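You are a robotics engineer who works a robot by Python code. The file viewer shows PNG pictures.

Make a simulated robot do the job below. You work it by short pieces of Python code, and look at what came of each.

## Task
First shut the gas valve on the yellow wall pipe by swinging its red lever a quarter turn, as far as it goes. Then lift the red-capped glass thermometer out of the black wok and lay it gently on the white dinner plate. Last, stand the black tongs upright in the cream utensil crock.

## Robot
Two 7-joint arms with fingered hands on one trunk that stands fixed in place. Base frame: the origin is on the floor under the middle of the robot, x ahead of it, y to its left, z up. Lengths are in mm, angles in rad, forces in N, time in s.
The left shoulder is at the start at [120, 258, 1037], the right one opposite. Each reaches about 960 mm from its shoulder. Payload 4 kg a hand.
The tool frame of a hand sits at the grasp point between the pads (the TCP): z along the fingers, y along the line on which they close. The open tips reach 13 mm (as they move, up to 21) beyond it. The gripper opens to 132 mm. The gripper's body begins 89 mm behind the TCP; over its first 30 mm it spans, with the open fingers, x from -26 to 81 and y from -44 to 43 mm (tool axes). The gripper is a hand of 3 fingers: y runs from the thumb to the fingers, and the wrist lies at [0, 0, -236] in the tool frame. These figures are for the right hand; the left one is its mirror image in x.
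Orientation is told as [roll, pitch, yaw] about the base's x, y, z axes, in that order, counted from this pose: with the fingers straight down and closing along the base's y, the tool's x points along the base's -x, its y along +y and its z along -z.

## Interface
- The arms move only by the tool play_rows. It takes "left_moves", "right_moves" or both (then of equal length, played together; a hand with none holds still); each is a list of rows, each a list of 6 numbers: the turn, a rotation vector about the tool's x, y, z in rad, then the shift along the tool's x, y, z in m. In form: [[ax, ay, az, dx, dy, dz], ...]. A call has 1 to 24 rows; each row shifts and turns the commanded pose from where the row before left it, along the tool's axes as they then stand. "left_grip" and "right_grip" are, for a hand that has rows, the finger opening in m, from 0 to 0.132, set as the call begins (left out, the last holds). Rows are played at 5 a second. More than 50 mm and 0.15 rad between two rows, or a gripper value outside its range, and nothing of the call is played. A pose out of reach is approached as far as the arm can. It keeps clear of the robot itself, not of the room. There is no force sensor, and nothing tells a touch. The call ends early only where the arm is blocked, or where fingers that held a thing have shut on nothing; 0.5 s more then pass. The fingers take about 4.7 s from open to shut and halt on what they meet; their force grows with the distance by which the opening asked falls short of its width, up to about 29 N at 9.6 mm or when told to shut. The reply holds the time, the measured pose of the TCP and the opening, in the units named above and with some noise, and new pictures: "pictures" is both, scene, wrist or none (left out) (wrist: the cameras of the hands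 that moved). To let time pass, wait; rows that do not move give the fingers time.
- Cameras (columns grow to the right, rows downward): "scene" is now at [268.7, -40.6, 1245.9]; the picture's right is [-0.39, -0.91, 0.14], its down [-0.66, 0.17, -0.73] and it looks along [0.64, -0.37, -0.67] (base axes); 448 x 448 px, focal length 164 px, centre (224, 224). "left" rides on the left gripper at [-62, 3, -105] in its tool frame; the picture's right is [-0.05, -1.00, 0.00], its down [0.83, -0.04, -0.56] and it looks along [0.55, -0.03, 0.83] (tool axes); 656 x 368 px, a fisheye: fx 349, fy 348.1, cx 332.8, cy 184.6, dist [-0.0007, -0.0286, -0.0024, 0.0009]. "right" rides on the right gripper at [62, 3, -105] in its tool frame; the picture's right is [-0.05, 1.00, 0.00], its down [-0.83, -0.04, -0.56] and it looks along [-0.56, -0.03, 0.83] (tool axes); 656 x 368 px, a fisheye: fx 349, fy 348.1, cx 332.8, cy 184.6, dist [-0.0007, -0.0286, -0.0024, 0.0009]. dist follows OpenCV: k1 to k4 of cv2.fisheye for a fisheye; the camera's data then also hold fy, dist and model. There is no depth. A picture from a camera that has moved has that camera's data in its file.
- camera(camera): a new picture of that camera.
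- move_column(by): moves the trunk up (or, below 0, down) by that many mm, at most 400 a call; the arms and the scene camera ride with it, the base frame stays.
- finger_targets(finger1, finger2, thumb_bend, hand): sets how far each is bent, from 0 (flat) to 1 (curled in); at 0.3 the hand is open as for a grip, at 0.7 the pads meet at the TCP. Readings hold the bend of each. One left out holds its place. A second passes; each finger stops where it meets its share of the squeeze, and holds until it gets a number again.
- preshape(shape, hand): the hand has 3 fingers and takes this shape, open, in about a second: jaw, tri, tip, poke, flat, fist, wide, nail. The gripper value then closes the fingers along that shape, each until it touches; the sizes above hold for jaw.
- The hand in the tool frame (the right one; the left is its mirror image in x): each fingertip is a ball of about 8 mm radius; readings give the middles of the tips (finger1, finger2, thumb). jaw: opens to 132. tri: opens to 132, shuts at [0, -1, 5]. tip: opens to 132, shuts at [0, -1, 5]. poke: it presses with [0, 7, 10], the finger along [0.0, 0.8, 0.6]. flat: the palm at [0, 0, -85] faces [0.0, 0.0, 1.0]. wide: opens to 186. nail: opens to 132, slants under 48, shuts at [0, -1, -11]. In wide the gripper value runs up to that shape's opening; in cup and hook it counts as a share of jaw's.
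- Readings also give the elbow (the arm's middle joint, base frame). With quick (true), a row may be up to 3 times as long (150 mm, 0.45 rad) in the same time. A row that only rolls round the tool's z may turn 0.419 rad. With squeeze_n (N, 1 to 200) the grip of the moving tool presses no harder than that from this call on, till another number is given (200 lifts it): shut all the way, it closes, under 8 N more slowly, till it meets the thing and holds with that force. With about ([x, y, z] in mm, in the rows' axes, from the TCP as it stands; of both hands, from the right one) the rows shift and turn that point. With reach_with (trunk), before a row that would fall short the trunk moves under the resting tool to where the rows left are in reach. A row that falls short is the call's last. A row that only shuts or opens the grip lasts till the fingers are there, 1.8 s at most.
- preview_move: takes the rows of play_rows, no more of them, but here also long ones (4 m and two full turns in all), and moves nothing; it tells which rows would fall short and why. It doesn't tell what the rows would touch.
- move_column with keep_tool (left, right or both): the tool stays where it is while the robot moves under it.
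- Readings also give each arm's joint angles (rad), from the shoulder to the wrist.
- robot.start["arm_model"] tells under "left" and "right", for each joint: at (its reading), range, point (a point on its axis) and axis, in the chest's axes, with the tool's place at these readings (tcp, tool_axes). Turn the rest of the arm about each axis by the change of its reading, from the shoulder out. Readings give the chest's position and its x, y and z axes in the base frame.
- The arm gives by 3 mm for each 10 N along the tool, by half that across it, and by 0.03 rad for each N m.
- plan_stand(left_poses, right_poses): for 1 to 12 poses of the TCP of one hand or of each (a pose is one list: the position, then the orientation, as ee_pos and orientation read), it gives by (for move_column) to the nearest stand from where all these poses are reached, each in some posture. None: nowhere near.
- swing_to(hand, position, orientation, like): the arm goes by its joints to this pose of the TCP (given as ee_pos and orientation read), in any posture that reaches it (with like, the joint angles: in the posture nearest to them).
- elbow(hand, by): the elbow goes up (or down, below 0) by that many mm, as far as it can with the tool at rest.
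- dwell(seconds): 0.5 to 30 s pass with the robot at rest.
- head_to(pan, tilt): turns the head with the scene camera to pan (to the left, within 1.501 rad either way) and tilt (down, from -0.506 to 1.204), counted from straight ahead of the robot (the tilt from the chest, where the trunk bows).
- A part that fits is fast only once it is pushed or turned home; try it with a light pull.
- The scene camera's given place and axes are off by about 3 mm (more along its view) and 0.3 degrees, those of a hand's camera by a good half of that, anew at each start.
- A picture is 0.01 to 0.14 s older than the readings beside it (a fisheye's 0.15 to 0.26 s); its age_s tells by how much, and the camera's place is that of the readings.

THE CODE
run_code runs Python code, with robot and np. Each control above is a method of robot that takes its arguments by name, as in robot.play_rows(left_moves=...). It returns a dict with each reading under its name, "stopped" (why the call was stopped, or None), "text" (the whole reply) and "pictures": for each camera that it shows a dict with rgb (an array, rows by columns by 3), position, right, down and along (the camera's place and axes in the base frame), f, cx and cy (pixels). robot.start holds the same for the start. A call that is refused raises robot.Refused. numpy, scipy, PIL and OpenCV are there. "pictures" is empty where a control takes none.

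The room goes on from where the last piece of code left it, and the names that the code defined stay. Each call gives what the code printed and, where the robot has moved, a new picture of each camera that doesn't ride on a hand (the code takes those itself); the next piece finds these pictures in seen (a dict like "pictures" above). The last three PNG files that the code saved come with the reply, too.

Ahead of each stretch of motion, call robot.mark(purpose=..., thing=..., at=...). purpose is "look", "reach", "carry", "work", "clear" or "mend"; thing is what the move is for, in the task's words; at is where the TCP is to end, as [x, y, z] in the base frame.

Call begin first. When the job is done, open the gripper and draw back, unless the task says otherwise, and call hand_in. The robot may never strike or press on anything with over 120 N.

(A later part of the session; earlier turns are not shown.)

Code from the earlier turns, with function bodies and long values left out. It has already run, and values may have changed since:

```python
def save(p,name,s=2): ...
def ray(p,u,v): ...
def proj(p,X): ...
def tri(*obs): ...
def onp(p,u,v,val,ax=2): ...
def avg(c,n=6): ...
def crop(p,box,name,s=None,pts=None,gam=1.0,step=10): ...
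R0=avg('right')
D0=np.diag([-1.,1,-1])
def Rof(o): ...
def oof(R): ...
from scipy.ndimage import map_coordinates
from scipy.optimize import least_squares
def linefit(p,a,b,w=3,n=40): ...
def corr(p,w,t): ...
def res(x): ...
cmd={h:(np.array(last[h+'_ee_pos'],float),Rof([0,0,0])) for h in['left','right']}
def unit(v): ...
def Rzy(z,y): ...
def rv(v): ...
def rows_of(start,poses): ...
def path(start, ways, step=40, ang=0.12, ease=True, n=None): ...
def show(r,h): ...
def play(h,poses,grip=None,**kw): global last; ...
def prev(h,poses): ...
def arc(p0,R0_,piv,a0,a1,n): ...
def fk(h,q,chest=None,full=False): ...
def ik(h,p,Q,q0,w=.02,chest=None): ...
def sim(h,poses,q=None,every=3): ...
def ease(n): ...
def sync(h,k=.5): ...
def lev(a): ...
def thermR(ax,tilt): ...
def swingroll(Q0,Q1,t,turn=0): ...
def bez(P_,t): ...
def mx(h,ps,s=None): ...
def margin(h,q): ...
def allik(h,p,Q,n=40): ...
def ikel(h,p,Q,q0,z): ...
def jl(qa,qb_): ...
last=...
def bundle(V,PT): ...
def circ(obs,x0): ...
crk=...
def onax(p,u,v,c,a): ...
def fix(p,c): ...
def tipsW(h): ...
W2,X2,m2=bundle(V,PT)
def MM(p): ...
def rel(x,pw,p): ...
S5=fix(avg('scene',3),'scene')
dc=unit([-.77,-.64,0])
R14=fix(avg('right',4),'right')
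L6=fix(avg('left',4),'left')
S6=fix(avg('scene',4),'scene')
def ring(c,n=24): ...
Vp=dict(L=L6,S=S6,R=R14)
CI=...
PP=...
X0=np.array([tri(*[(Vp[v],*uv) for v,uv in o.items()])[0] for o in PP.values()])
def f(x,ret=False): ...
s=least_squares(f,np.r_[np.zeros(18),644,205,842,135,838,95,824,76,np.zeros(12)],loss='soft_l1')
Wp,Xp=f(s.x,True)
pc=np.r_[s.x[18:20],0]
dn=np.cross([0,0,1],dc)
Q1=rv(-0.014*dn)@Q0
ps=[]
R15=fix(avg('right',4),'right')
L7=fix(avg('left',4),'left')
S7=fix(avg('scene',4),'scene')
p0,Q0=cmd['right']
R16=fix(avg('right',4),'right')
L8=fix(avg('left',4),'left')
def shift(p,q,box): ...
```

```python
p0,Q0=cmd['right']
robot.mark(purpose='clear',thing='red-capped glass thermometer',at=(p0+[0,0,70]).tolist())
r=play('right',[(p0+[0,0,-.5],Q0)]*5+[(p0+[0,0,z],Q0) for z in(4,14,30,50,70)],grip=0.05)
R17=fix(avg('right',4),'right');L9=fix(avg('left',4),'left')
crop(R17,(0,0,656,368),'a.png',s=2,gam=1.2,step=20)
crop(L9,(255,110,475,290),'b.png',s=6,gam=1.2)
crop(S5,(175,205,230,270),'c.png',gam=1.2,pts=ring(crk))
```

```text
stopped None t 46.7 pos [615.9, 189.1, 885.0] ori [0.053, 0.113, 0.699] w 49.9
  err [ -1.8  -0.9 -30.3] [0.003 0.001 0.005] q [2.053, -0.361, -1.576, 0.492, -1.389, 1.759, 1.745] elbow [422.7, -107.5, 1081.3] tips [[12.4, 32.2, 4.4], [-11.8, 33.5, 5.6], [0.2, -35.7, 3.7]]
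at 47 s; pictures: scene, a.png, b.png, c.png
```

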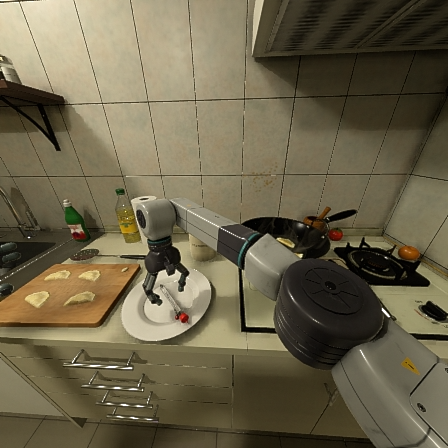

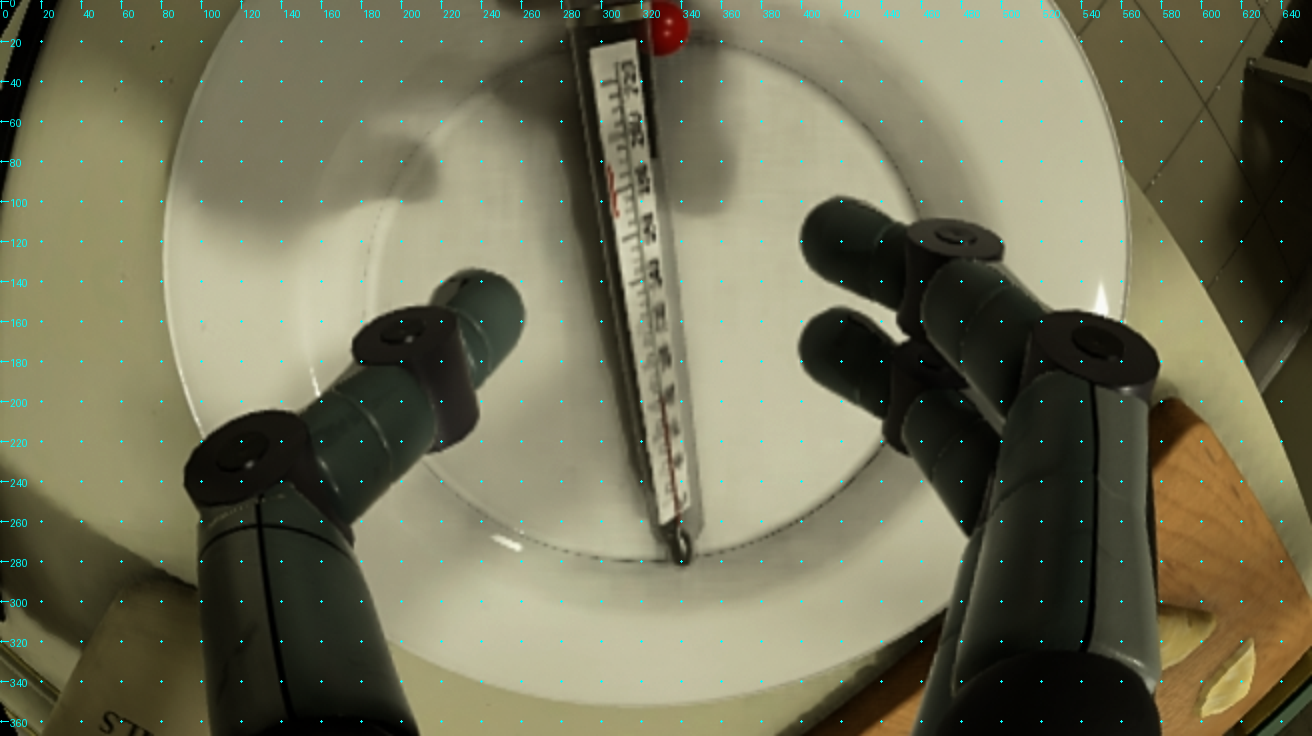

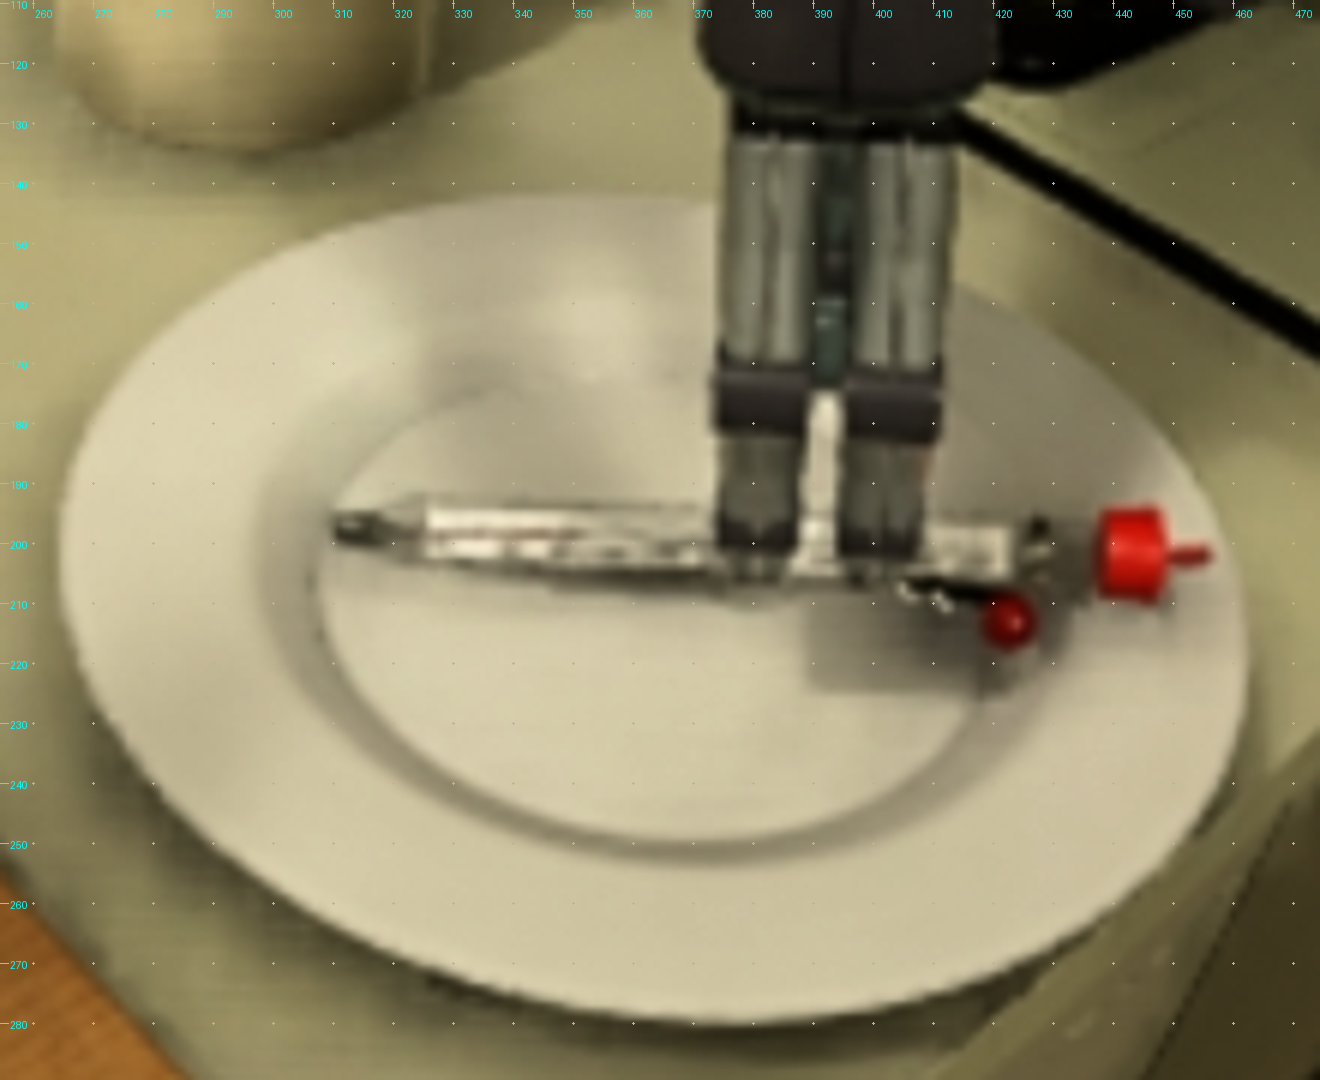

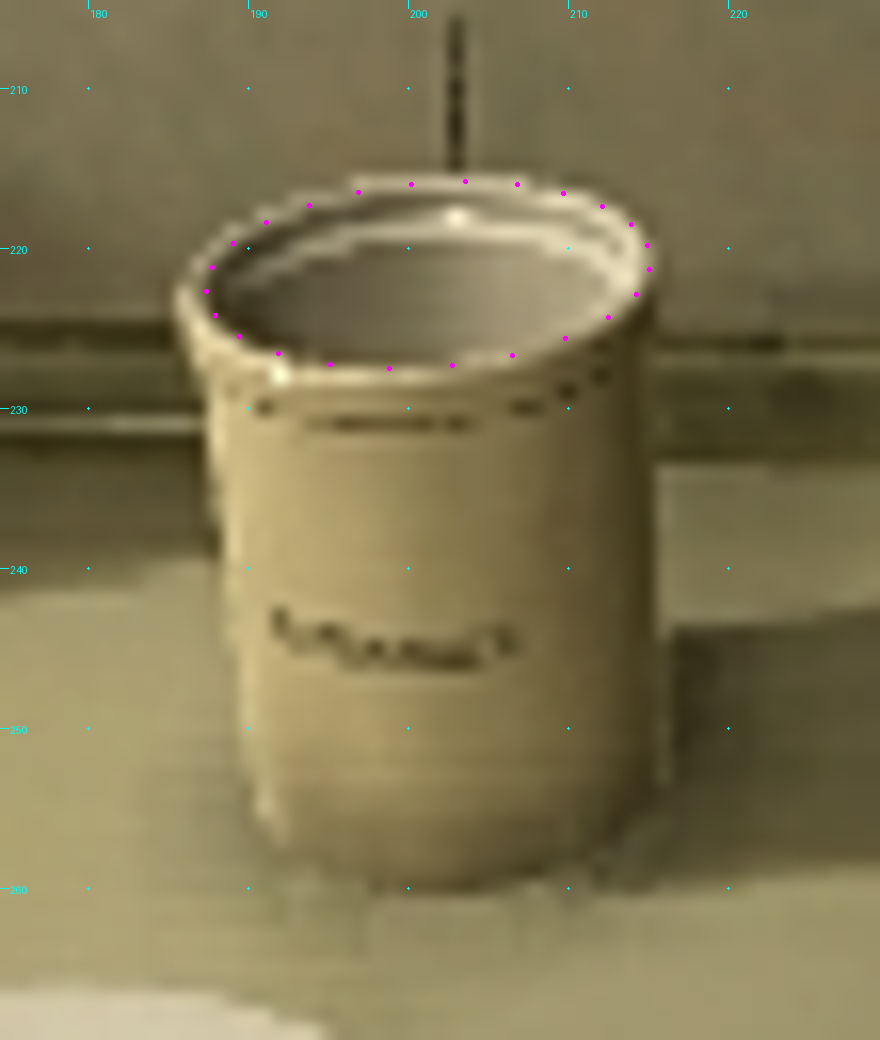

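```python
print(last['text'][:400])
sync('right')
hg=X2['hinge'];print(hg,X2['spot'],X2['label'])
print('blackL',tri((W2['R9'],445,48.5),(W2['L2'],498.5,86.5),(W2['S2'],348.5,278)))
print('tipL',tri((W2['R9'],361,64.5),(W2['R'],415,247),(W2['S2'],328.5,259),(W2['S'],233,191)))
print('tipR',tri((W2['R9'],360,8),(W2['R'],380.3,250)),onp(W2['R'],380.3,250,850))
print('blackR',onp(W2['R9'],444,11,843))
dt=unit([230,22,22]);Gg=hg+[0,0,-10.5]+34*dt
def tongR(dt,tl):
    Q=thermR(-dt,0);return Q@rv([0,-tl,0])
Rg=tongR(dt,.15);print(Rg,Gg)
pre=Gg-4.5*Rg[:,2]-65*Rg[:,2]
p0,Q0=cmd['right']
ps=[(bez([p0,[590,40,950],[570,-380,1010],pre],t),swingroll(Q0,Rg,1-(1-t)**2)) for t in ease(19)]
print(mx('right',ps));sim('right',ps);r=prev('right',ps)
```

```text
clock: 46.7
left_ee_pos: [489.3, 413.3, 1080.6]
left_orientation: [-0.02, -1.466, -0.692]
left_grip_width: 132.1
left_shape: jaw
left_bend: [0.3, 0.3, 0.3]
left_fingertips: [[-12.4, 74.7, 4.7], [11.6, 73.6, 5.2], [0.6, -74.9, 4.2]]
left_joint angles: [2.58, 2.222, -1.894, 2.147, -0.714, 0.899, -2.522]
left_elbow: [-18.9, 544.5, 917.3]
right_ee_pos: [615.9, 189.1, 885.0]
right_orientation: [0.053, 
[ 593.989 -436.196  839.786] [ 716.999 -365.341  815.477] [ 607.867 -696.724  818.825]
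blackL (array([ 732.3, -402.3,  845.3]), [1.5, 2.7, 1.6])
tipL (array([ 826.3, -383.5,  853.6]), [1.3, 2.6, 1.5, 3.5])
tipR (array([ 830.3, -452.4,  855.8]), [0.4, 0.4]) [ 835.6 -451.5  850. ]
blackR [ 732.8 -446.6  843. ]
[[-0.966 -0.095  0.241]
 [-0.092  0.995  0.023]
 [-0.242  0.    -0.97 ]] [ 627.682 -432.973  832.509]
(np.float64(0.07392023623548417), np.float64(0.04436365169887199))
0 [614. 176. 890.] [ 2.06 -0.28 -1.57  0.62 -1.39  1.74  1.82] 0.0 0.0 elb [ 434. -128. 1085.]
3 [602.  76. 921.] [ 2.11  0.12 -1.54  1.18 -1.42  1.7   2.16] 0.0 0.0 elb [ 454. -261. 1108.]
6 [593. -48. 946.] [ 2.15  0.5  -1.51  1.54 -1.44  1.7   2.29] 0.0 0.0 elb [ 424. -386. 1116.]
9 [ 588. -180.  959.] [ 2.17  0.86 -1.49  1.74 -1.47  1.7   2.23] 0.0 0.0 elb [ 356. -490. 1105.]
12 [ 589. -300.  958.] [ 2.16  1.16 -1.48  1.79 -1.51  1.68  2.06] 0.0 0.0 elb [ 278. -551. 1084.]
15 [ 597. -392.  936.] [ 2.13  1.33 -1.5   1.73 -1.54  1.62  1.87] 0.0 0.0 elb [ 228. -575. 1067.]
18 [ 611. -435.  900.] [ 2.08  1.38 -1.53  1.67 -1.56  1.53  1.77] 0.0 0.0 elb [ 214. -579. 1058.]
every row is in reach
right fingertips at the last pose, as now bent (base frame): [[597.0, -403.0, 893.0], [620.0, -400.0, 898.0], [615.0, -469.0, 897.0]]
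at 47 s; pictures: scene
```

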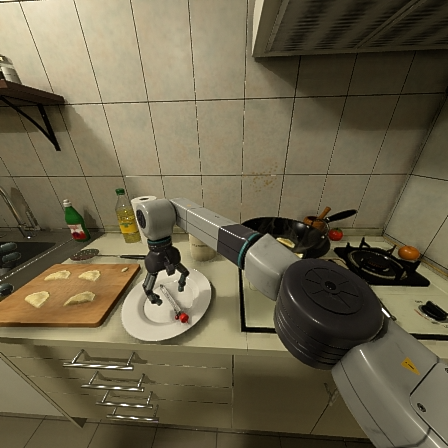

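```python
print(last['text'][-400:])
dt=unit([234,18,24]);Gg=hg+[0,0,-10.5]+36*dt;Rg=tongR(dt,.14)
pre=Gg-4.5*Rg[:,2]-55*Rg[:,2]
ps=[(bez([p0,[590,40,950],[570,-380,1010],pre],t),swingroll(Q0,Rg,1-(1-t)**2)) for t in ease(20)]
cc=np.array([901,134,0.]);fw=unit([.89,.45,0])
Rc=np.array([[0,0,1.],np.cross(fw,[0,0,1]),fw]).T@rv([0,-.14,0]);print(Rc)
up=Gg+[-20,0,90];top=cc+[0,0,1215]
ps2=[(bez([up,[560,-380,1080],[640,0,1260],top],t),swingroll(Rg,Rc,t,-1)) for t in ease(30)]
q=sim('right',[ps[9],ps[-1],(Gg,Rg)]+ps2+[(cc+[0,0,1025],Rc)])
r=prev('right',[ps[9],ps[-1],(Gg,Rg)]+ps2[1::2]+[(cc+[0,0,1025],Rc)])
if 'every row' in r['text']:
    robot.mark(purpose='reach',thing='black tongs',at=Gg.tolist())
    r=play('right',ps,grip=0.045)
    R18=fix(avg('right',4),'right');L10=fix(avg('left',4),'left');S10=fix(avg('scene',4),'scene')
    crop(R18,(0,0,656,368),'a.png',s=2,gam=.7,step=20,pts=[hg,Gg,[826,-383.5,854],[830,-452,855]]+tipsW('right'))
    crop(L10,(460,50,580,150),'b.png',gam=.7,pts=[hg,Gg]+tipsW('right'))
```

```text
ht hand out of reach, approached as far as the arm can: row 9 (row 9: the arm would meet the robot's body; short by 10.0 mm and 0.0 rad)
right joints allow a turn about the tool's z of: [0.175, -4.712]
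trunk travel left (down, up): [-95.0, 367.0]
chest position: [86.9, 4.0, 1049.8]
chest axes: [[0.9413, -0.001, -0.3375], [0.0, 1.0, -0.0029], [0.3375, 0.0027, 0.9413]]
head pan, tilt: [0.051, 0.099]
[[ 0.125  0.451  0.884]
 [ 0.063 -0.892  0.447]
 [ 0.99   0.    -0.14 ]]
0 [ 589. -158.  957.] [ 2.14  0.8  -1.46  1.72 -1.48  1.72  2.27] 0.1 0.001 elb [ 371. -474. 1103.]
3 [ 607. -430.  931.] [ 2.1   1.37 -1.48  1.67 -1.55  1.58  1.74] 0.0 0.0 elb [ 215. -579. 1062.]
6 [ 597. -401.  980.] [ 2.15  1.41 -1.42  1.76 -1.5   1.56  1.44] 0.0 0.0 elb [ 202. -582. 1066.]
9 [ 596. -355. 1029.] [ 2.2   1.38 -1.37  1.82 -1.47  1.53  1.19] 0.0 0.0 elb [ 210. -579. 1074.]
12 [ 604. -296. 1076.] [ 2.24  1.28 -1.32  1.85 -1.47  1.48  0.96] 0.0 0.0 elb [ 236. -569. 1089.]
15 [ 622. -228. 1119.] [ 2.28  1.14 -1.29  1.84 -1.52  1.42  0.74] 0.0 0.0 elb [ 275. -547. 1110.]
18 [ 649. -155. 1157.] [ 2.31  0.96 -1.29  1.78 -1.6   1.33  0.5 ] 0.0 0.0 elb [ 318. -513. 1134.]
21 [ 686.  -81. 1187.] [ 2.33  0.77 -1.31  1.67 -1.71  1.23  0.24] 0.0 0.0 elb [ 358. -466. 1156.]
24 [ 734.   -9. 1209.] [ 2.34  0.58 -1.35  1.5  -1.83  1.09 -0.06] 0.0 0.0 elb [ 390. -412. 1172.]
27 [ 792.   56. 1221.] [ 2.33  0.38 -1.41  1.28 -1.94  0.91 -0.39] 0.0 0.0 elb [ 415. -350. 1178.]
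30 [ 862.  111. 1220.] [ 2.29  0.17 -1.46  0.96 -1.99  0.68 -0.78] 0.0 0.0 elb [ 434. -278. 1169.]
33 [ 901.  134. 1025.] [ 1.93  0.14 -1.39  1.03 -2.6   0.52 -0.62] 0.1 0.001 elb [ 460. -268. 1052.]
every row is in reach
right fingertips at the last pose, as now bent (base frame): [[922.0, 107.0, 1036.0], [920.0, 106.0, 1012.0], [889.0, 167.0, 1025.0]]
stopped None t 51.7 pos [616.7, -434.2, 891.3] ori [-0.003, -0.237, 0.08] w 45.0
  err [1.2 0.3 0.6] [-0.003  0.005  0.003] q [2.026, 1.367, -1.475, 1.679, -1.585, 1.539, 1.805] elbow [219.1, -583.1, 1051.7] tips [[12.2, 30.7, 5.9], [-12.2, 30.0, 5.0], [0.2, -31.6, 3.7]]
at 52 s; pictures: scene, a.png, b.png
```

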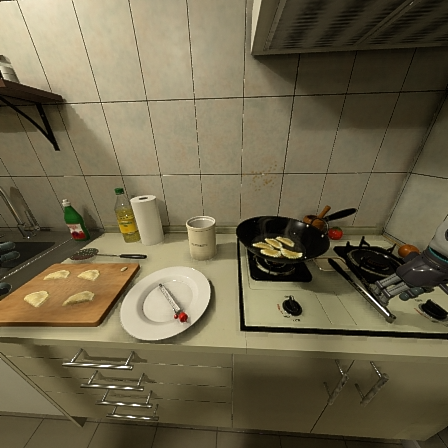

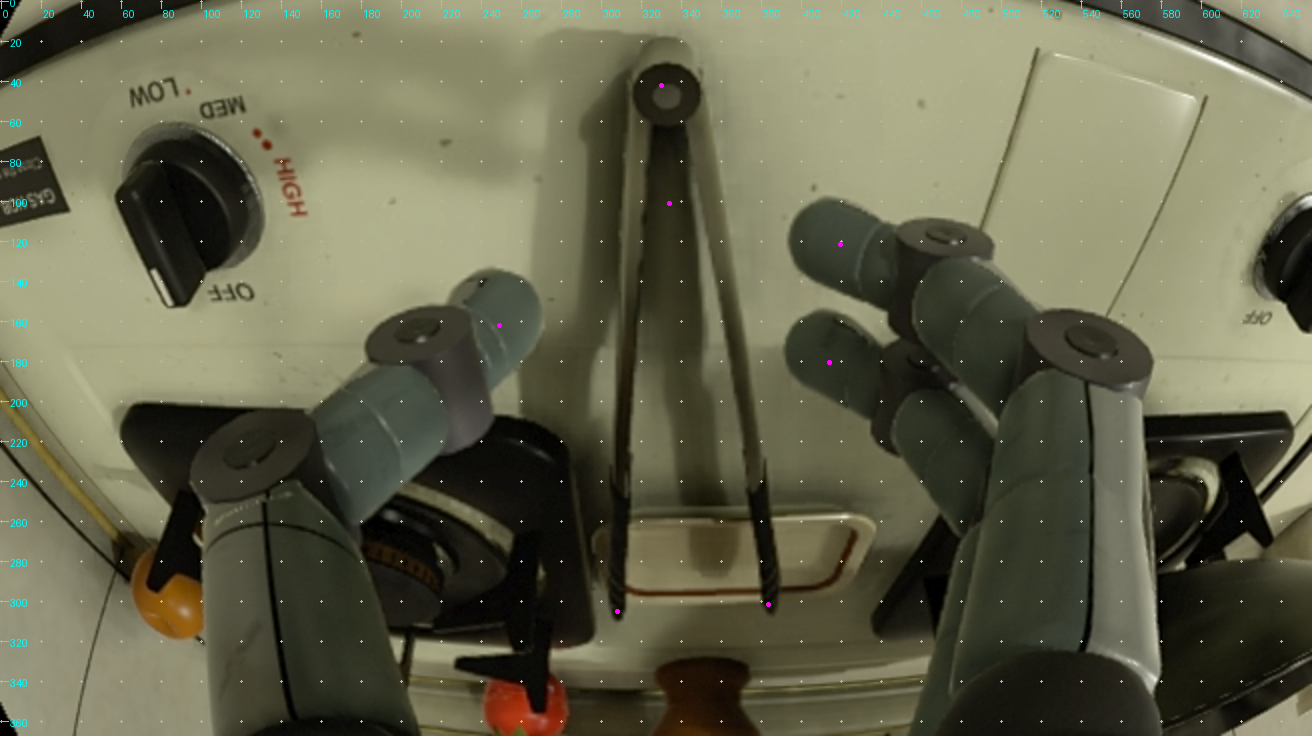

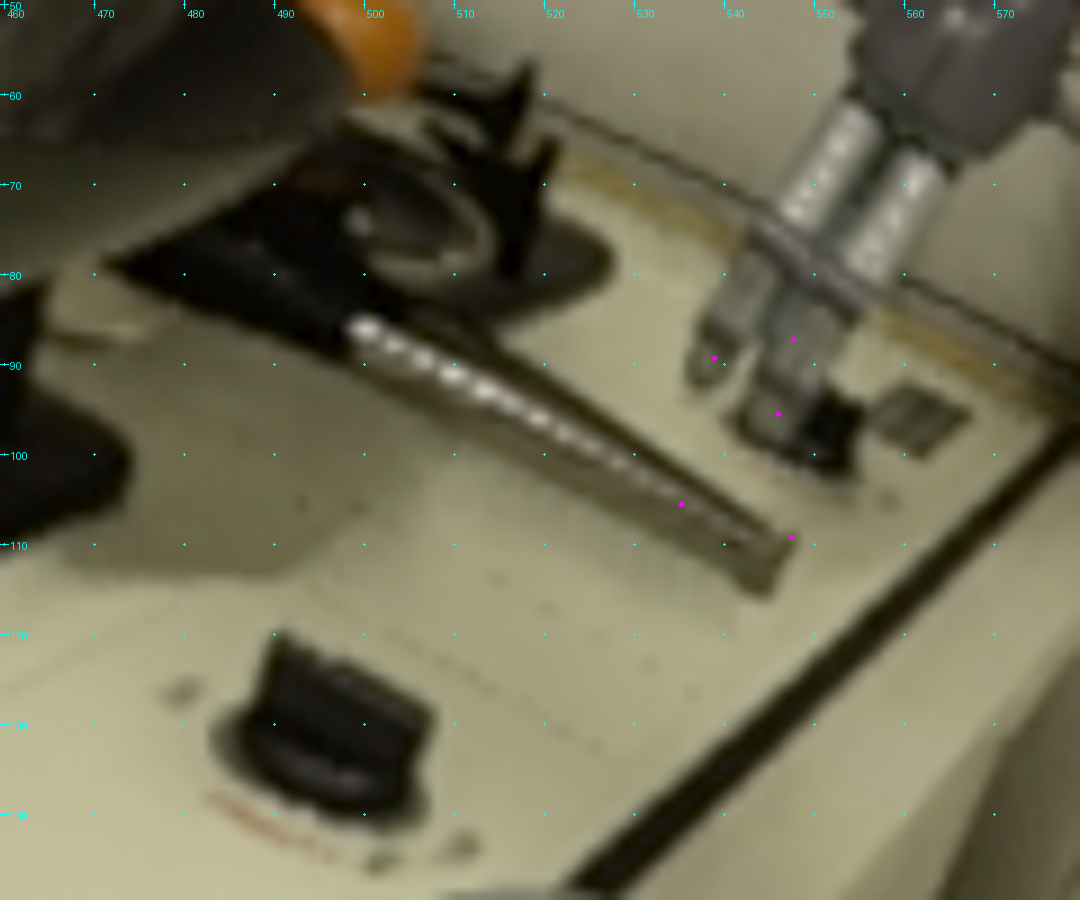

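```python
Gt3=Gg+[1,.8,-1.5]-4.5*Rg[:,2]
cmd['right']=((cmd['right'][0]+np.array(last['right_ee_pos']))/2,cmd['right'][1])
r=play('right',path(cmd['right'],[(Gt3,Rg)],step=14))
R19=fix(avg('right',3),'right');L11=fix(avg('left',4),'left');S11=fix(avg('scene',4),'scene')
crop(R19,(0,0,656,368),'a.png',s=2,gam=.7,step=20)
crop(L11,(480,60,570,135),'b.png',gam=.7,pts=tipsW('right'))
crop(S11,(320,250,420,335),'c.png',gam=.7,pts=tipsW('right'))
```

```text
stopped None t 53.3 pos [627.2, -431.4, 837.9] ori [-0.001, -0.237, 0.08] w 45.1
  err [-2.4  1.3  2.1] [-0.001  0.005  0.003] q [1.934, 1.349, -1.503, 1.662, -1.616, 1.422, 1.806] elbow [227.5, -583.0, 1043.7] tips [[12.2, 30.7, 5.9], [-12.2, 30.0, 5.0], [0.2, -31.6, 3.7]]
at 53 s; pictures: scene, a.png, b.png, c.png
```

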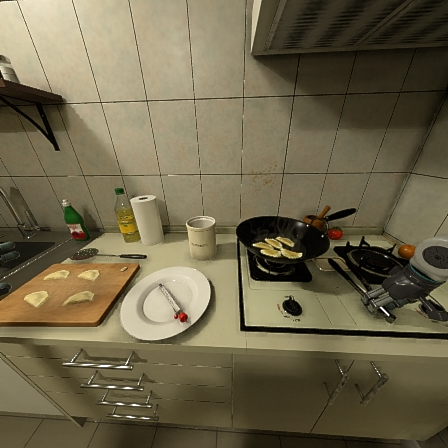

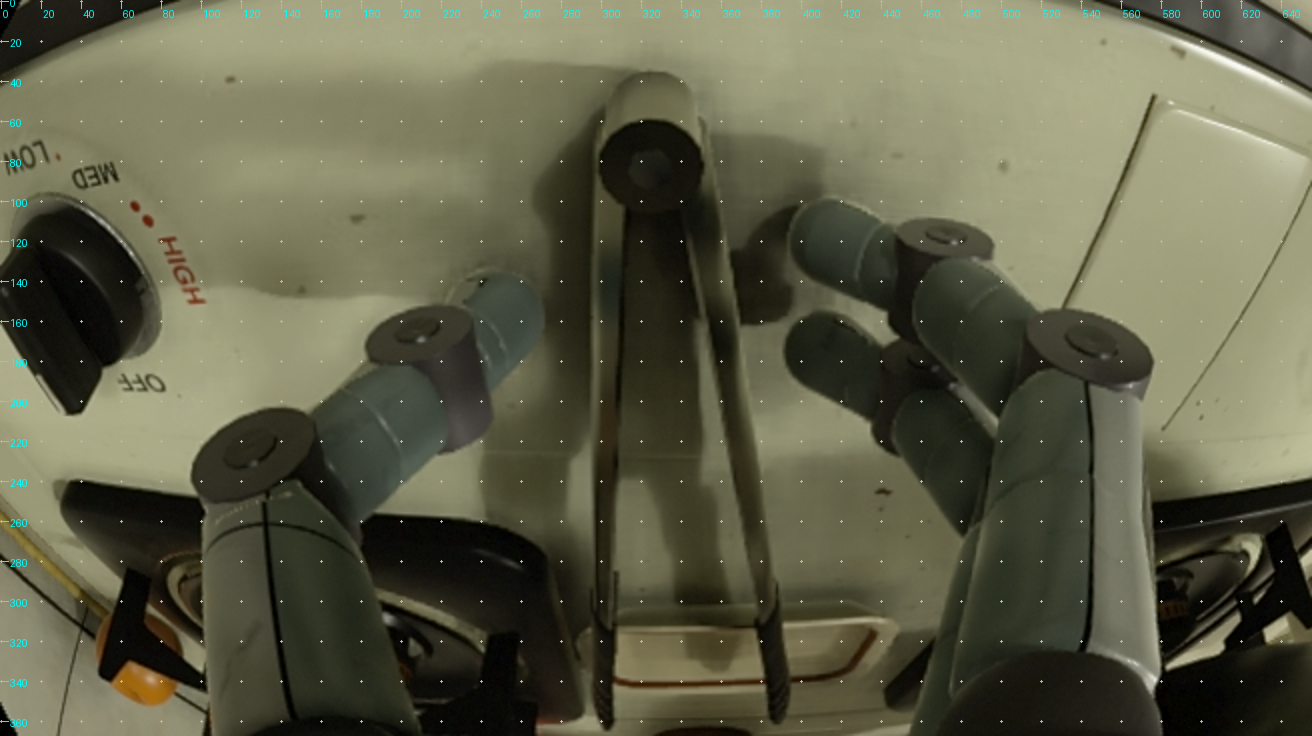

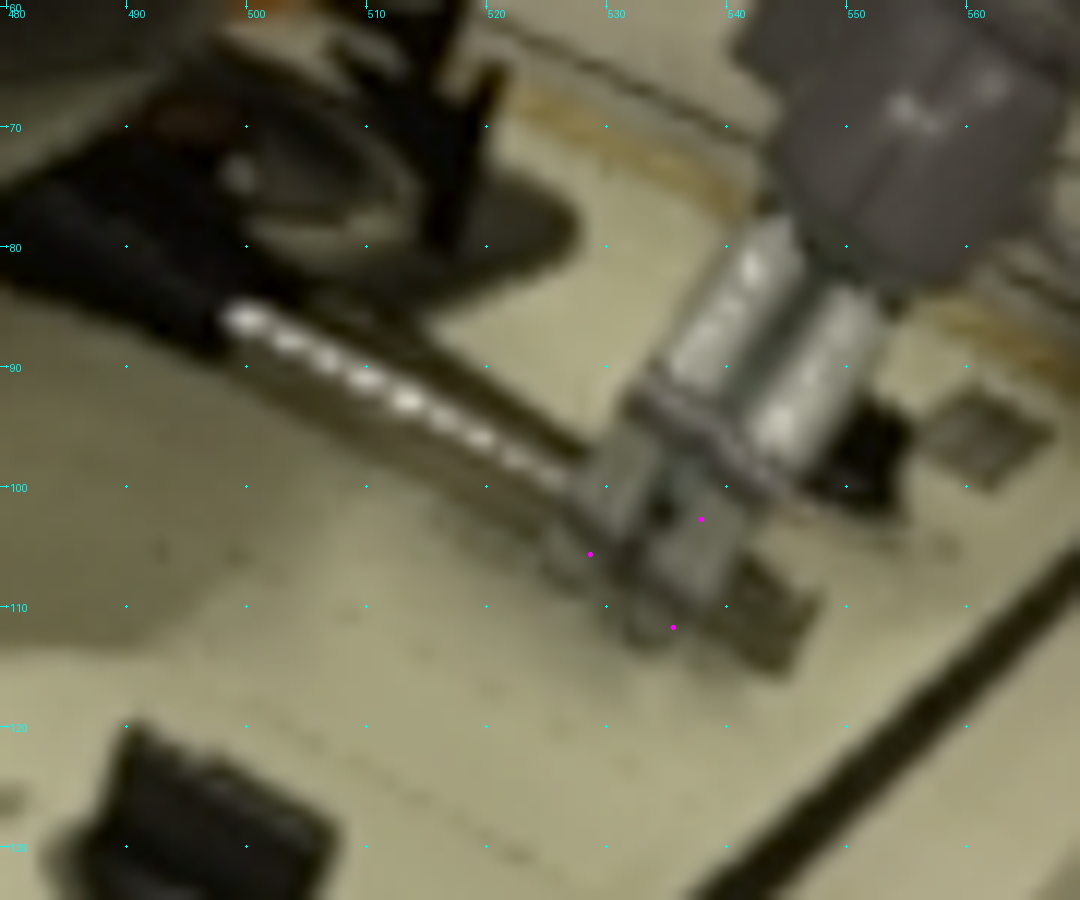

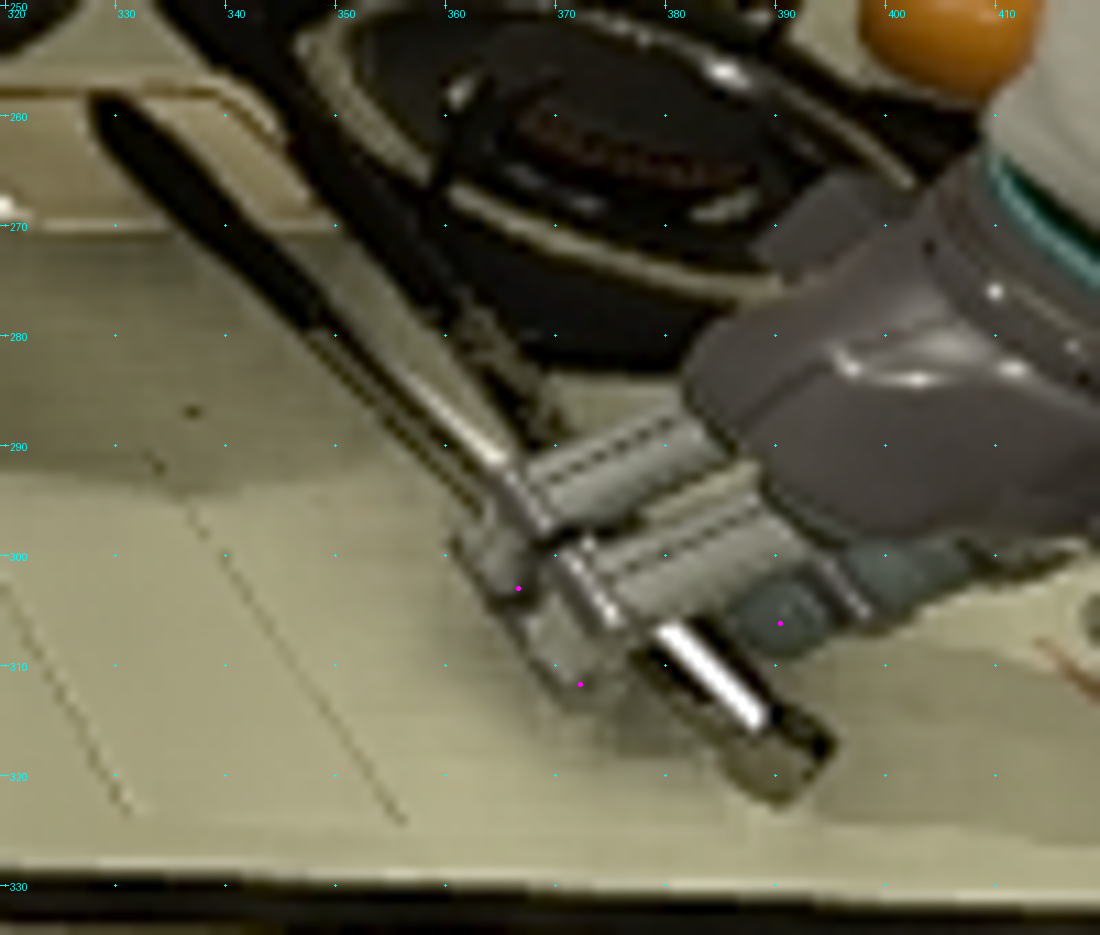

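```python
r=play('right',[cmd['right']],grip=0.0,squeeze_n=26)
R20=fix(avg('right',3),'right');crop(R20,(0,0,656,368),'a.png',s=2,gam=.7,step=20)
if r['right_grip_width']>6:
    robot.mark(purpose='carry',thing='black tongs',at=(cc+[0,0,1025]).tolist())
    p0,Q0=cmd['right']
    r=play('right',[(p0+[-.15*z,0,z],Q0) for z in(3,9,18,29,40)])
    R21=fix(avg('right',3),'right');crop(R21,(0,0,656,368),'b.png',s=2,gam=.7,step=20)
    L12=fix(avg('left',4),'left');crop(L12,(470,40,580,135),'c.png',gam=.7,pts=tipsW('right'))
```

```text
stopped None t 55.6 pos [628.8, -432.2, 836.3] ori [-0.001, -0.237, 0.08] w 20.9
  err [-0.8  0.5  0.5] [-0.001  0.005  0.003] q [1.934, 1.349, -1.504, 1.662, -1.616, 1.422, 1.806] elbow [227.5, -583.0, 1043.7] tips [[11.6, 12.2, 4.1], [-12.5, 12.8, 3.5], [-0.9, -15.0, 1.0]]
stopped None t 57.1 pos [622.3, -433.0, 873.8] ori [-0.003, -0.235, 0.08] w 18.1
  err [-1.3 -0.3 -2. ] [-0.003  0.007  0.003] q [1.976, 1.353, -1.456, 1.667, -1.6, 1.513, 1.806] elbow [222.0, -583.6, 1047.8] tips [[11.7, 11.4, 4.0], [-12.6, 13.3, 4.3], [0.4, -14.6, 2.4]]
at 57 s; pictures: scene, a.png, b.png, c.png
```

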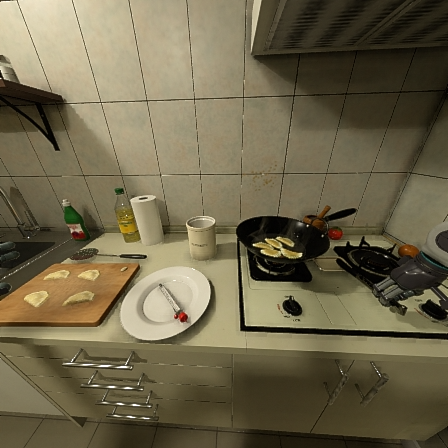

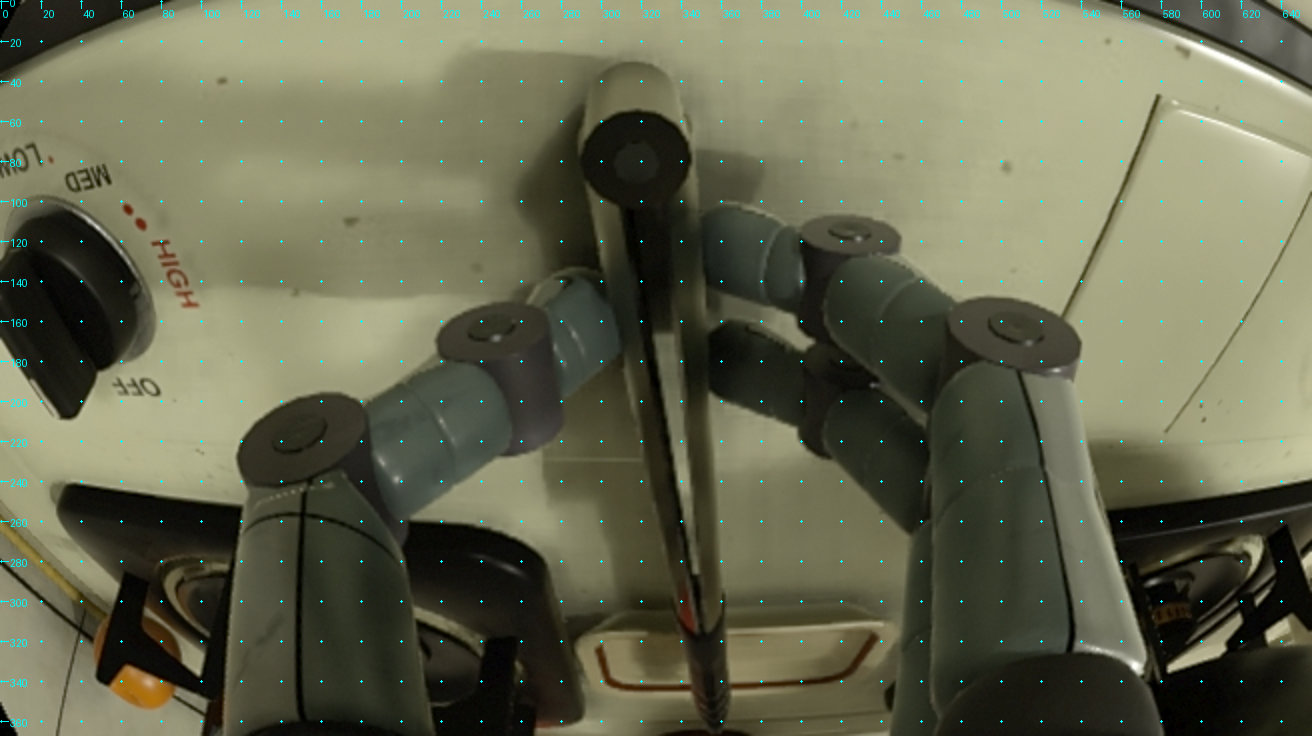

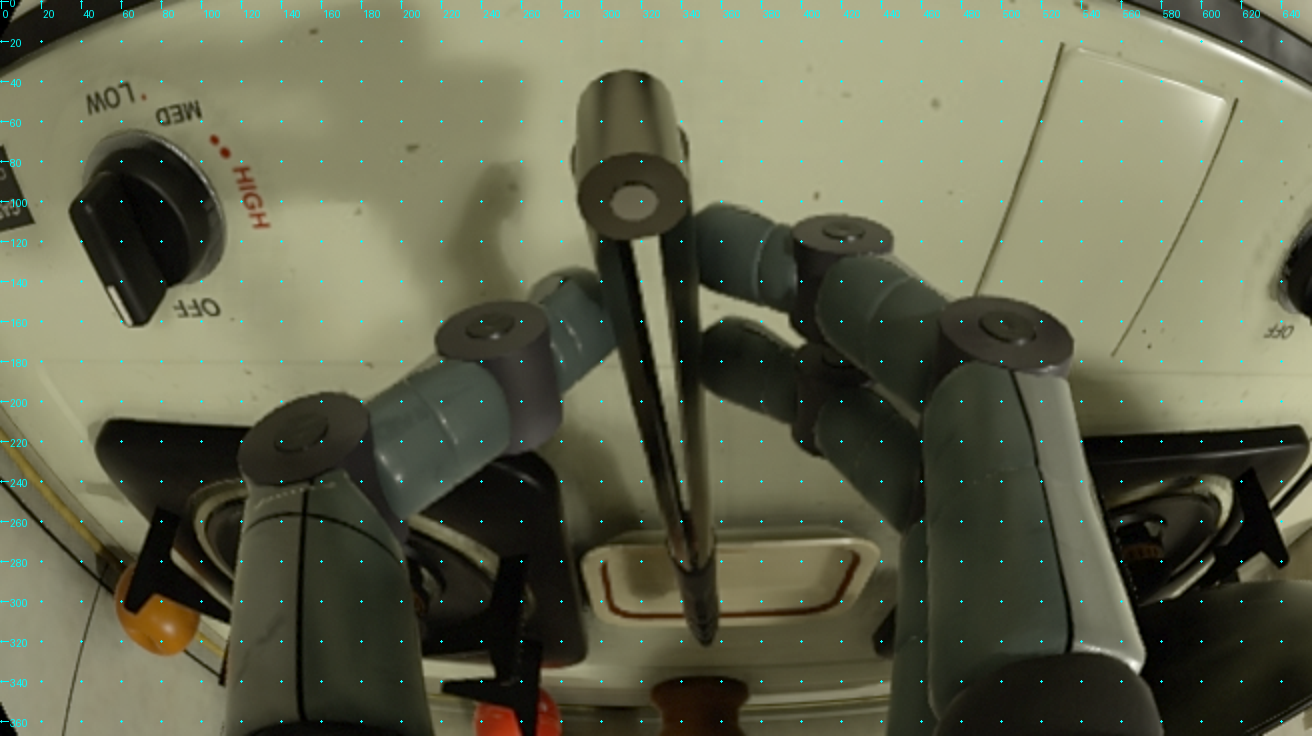

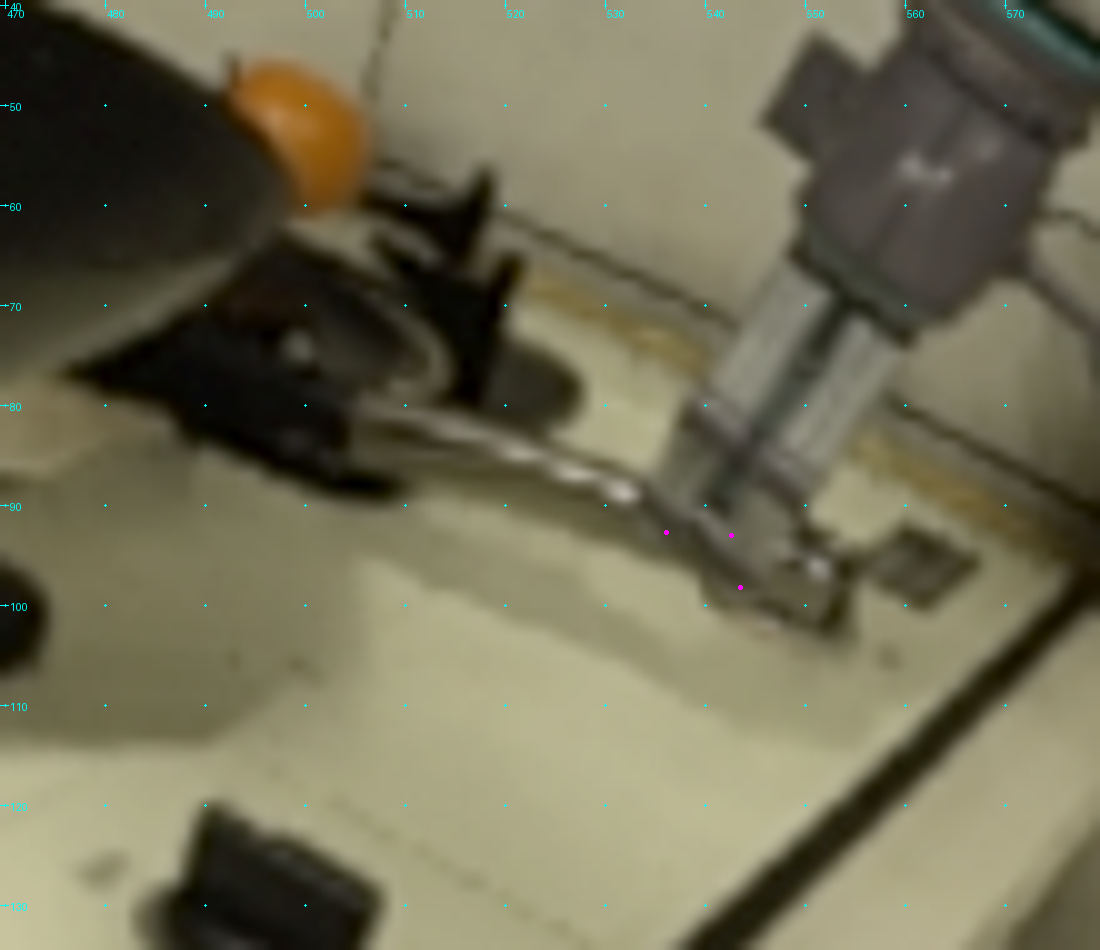

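```python
def camT():
    al=unit([-0.5551,-0.0295,0.8313]);ri=unit([-0.052,0.9986,0.0]);ri=unit(ri-al*(ri@al))
    p=dict(R0);p.update(position=np.array([62,3,-105.]),right=ri,down=np.cross(al,ri),along=al);return fix(p,'right')
CT=camT();print([proj(CT,t).round(1) for t in last['right_fingertips']])
def tongpose(top,dia,tip):
    o,d=ray(CT,*top);ht=o+d*14.4*349*1.012/dia
    o,d=ray(CT,*tip);h=ht+[3,0,10.5]
    for _ in range(3):
        b=d@(h-o);t=o+d*(b+np.sqrt(b*b-(h-o)@(h-o)+237**2));a=unit(h-t);h=ht+11*unit(np.cross(a,[0,1,0]))
    print('hinge',h.round(1),'tip',t.round(1),'rel deg',np.degrees(np.arctan2(-a[2],a[0])).round(1));return h,t
tongpose((317,78.5),54.5,(357,365));hT,tT=tongpose((316,97),56,(352,322))
sync('right');p0,Q0=cmd['right'];print(p0+Q0@tT,p0+Q0@hT)
def tframe(el,phi,yaw=.08):
    # frame of the tongs: x to the hinge, y closing
    return rv([0,0,yaw])@rv([0,el,0])@rv([phi,0,0])@D0
a=Q0@unit(hT-tT);el0=np.arcsin(a[2]);rel0=np.arctan2(tT[2]-hT[2],hT[0]-tT[0]);print(el0,rel0)
Lg=202
tip0=p0+Q0@[0,0,3]-Lg*tframe(el0,0)[:,0];print(tip0)
def hand(tip,el,phi,rel,yaw=.08):
    F=tframe(el,phi,yaw);Q=F@rv([0,-rel,0]);return (tip+Lg*F[:,0]-3*Q[:,2],Q)
print(hand(tip0,el0,0,rel0),Q0)
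```

```text
[array([365.3, 123.3]), array([370.8, 181.2]), array([293.4, 157.5])]
hinge [36.  -2.6 -5.9] tip [-199.1    7.4   21.8] rel deg 6.7
hinge [ 34.2  -3.  -10.2] tip [-192.     4.7   60.3] rel deg 17.3
[ 822.107 -412.668  860.516] [ 587.035 -438.743  875.683]
0.06403993369582914 0.30248157818234833
[ 823.948 -416.839  857.958]
(array([ 622.3  , -433.006,  873.8  ]), array([[-0.969, -0.08 ,  0.235],
       [-0.078,  0.997,  0.019],
       [-0.236,  0.   , -0.972]])) [[-0.969 -0.078  0.236]
 [-0.076  0.997  0.017]
 [-0.236 -0.001 -0.972]]
at 57 s; pictures: none, as the robot has not moved
```

```python
from scipy.interpolate import PchipInterpolator as PC
def keys(K,n):
    K=np.array(K,float);f=PC(K[:,0],K[:,1:]);return [f(K[0,0]+t*(K[-1,0]-K[0,0])) for t in ease(n)]
def H(v): return hand(v[:3],*v[3:])
k0=[0,*tip0,el0,0,rel0,.08];k1=[1,*(tip0+[-2,0,-20]),.42,.5,.22,.08]
A1=[H(v) for v in keys([k0,[.5,*(tip0+[-1,0,-12]),.27,.17,.24,.08],k1],8)]
k2=[2,*(tip0+[-8,-3,-12]),.62,1.25,.22,.08];k3=[2.6,*(tip0+[-25,-5,25]),.8,1.5,.22,.08]
A2=[H(v) for v in keys([k1,k2,k3],11)]
K=[k3,[3.5,690,-390,905,1.35,1.57,.22,0],[4.5,610,-200,960,1.57,1.57,.22,-.35],[5.5,690,20,1010,1.57,1.57,.22,-.75],[6.5,901,134,1015,1.57,1.57,.22,-1.05]]
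A3=[H(v) for v in keys(K,24)]
print(mx('right',A1+A2+A3))
q=sim('right',A1+A2+A3+[H(np.array([901,134,825,1.57,1.57,.22,-1.05]))])
r=prev('right',(A1+A2+A3)[::2]+[H(np.array([901,134,825,1.57,1.57,.22,-1.05]))])
for p,Q in (A1+A2+A3)[::3]: print(p.round(),(p-236*Q[:,2]).round())
```

```text
(np.float64(0.14568072809962745), np.float64(0.046506126360668476))
0 [ 623. -433.  878.] [ 1.98  1.32 -1.46  1.61 -1.57  1.55  1.78] 0.0 0.0 elb [ 236. -578. 1048.]
3 [ 629. -433.  903.] [ 1.99  1.16 -1.46  1.31 -1.42  1.78  1.71] 0.0 0.0 elb [ 283. -557. 1054.]
6 [ 637. -433.  921.] [ 1.95  1.06 -1.43  1.01 -1.21  1.91  1.69] 0.0 0.0 elb [ 314. -538. 1050.]
9 [ 641. -434.  930.] [ 1.87  1.04 -1.39  0.86 -1.    1.94  1.72] 0.0 0.0 elb [ 320. -534. 1035.]
12 [ 648. -435.  950.] [ 1.75  1.03 -1.32  0.75 -0.7   1.95  1.87] 0.0 0.0 elb [ 320. -533. 1013.]
15 [ 655. -436.  980.] [ 1.67  1.05 -1.26  0.76 -0.48  1.9   2.09] 0.0 0.0 elb [ 312. -537. 1001.]
18 [ 659. -436. 1028.] [ 1.69  1.09 -1.23  0.82 -0.38  1.84  2.33] 0.0 0.0 elb [ 303. -544. 1007.]
21 [ 653. -422. 1072.] [ 1.77  1.1  -1.25  0.88 -0.36  1.81  2.73] 0.0 0.0 elb [ 301. -547. 1022.]
24 [ 645. -391. 1104.] [ 2.05  1.2  -1.62  1.09 -0.2   1.65  3.  ] 0.1 0.001 elb [ 272. -562. 1057.]
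27 [ 622. -305. 1135.] [ 2.85  1.23 -2.57  1.54  0.11  1.27  3.  ] 6.9 0.083 elb [ 219. -571. 1126.]
30 [ 609. -192. 1165.] [ 2.95  1.25 -2.57  1.95  0.26  0.71  3.  ] 16.8 0.187 elb [ 207. -574. 1130.]
33 [ 639.  -72. 1196.] [ 2.97  1.   -2.41  2.13  0.6   0.12  3.  ] 7.7 0.082 elb [ 242. -530. 1202.]
36 [ 696.   28. 1213.] [ 2.69  0.71 -1.97  1.99  0.98 -0.35  2.79] 0.0 0.0 elb [ 327. -457. 1221.]
39 [ 790.   95. 1217.] [ 2.56  0.38 -1.93  1.61  0.9  -0.46  2.91] 0.0 0.0 elb [ 388. -356. 1225.]
42 [ 898.  133. 1218.] [ 2.46  0.03 -1.98  1.04  1.16 -0.41  2.68] 0.0 0.0 elb [ 419. -238. 1202.]
43 [ 898.  133. 1028.] [ 2.    0.16 -1.76  1.19  0.37 -0.5   3.  ] 0.1 0.001 elb [ 461. -280. 1060.]
right hand would fall short: row 15, 16, 17, 18, 19, 20 (row 15: joint 3, 7 at its end (1 is at the shoulder); short by 76.0 mm and 0.14 rad; another posture of the arm reaches the last pose; with reach_with the robot looks for a place from which the rows are in reach)
right fingertips at the last pose, as now bent (base frame): [[911.0, 126.0, 1042.0], [908.0, 121.0, 1018.0], [894.0, 146.0, 1030.0]]
[ 623. -433.  878.] [ 578. -440. 1110.]
[ 629. -433.  903.] [ 638. -471. 1136.]
[ 637. -433.  921.] [ 679. -529. 1132.]
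[ 641. -434.  930.] [ 684. -583. 1108.]
[ 648. -435.  950.] [ 677. -637. 1069.]
[ 655. -436.  980.] [ 664. -661. 1052.]
[ 659. -436. 1028.] [ 653. -667. 1077.]
[ 653. -422. 1072.] [ 649. -653. 1121.]
[ 645. -391. 1104.] [ 633. -621. 1155.]
[ 622. -305. 1135.] [ 581. -532. 1186.]
[ 609. -192. 1165.] [ 526. -407. 1217.]
[ 639.  -72. 1196.] [ 513. -265. 1248.]
[ 696.   28. 1213.] [ 536. -137. 1265.]
[ 790.   95. 1217.] [ 605.  -42. 1268.]
[ 898.  133. 1218.] [ 699.   18. 1269.]
at 57 s; pictures: scene
```

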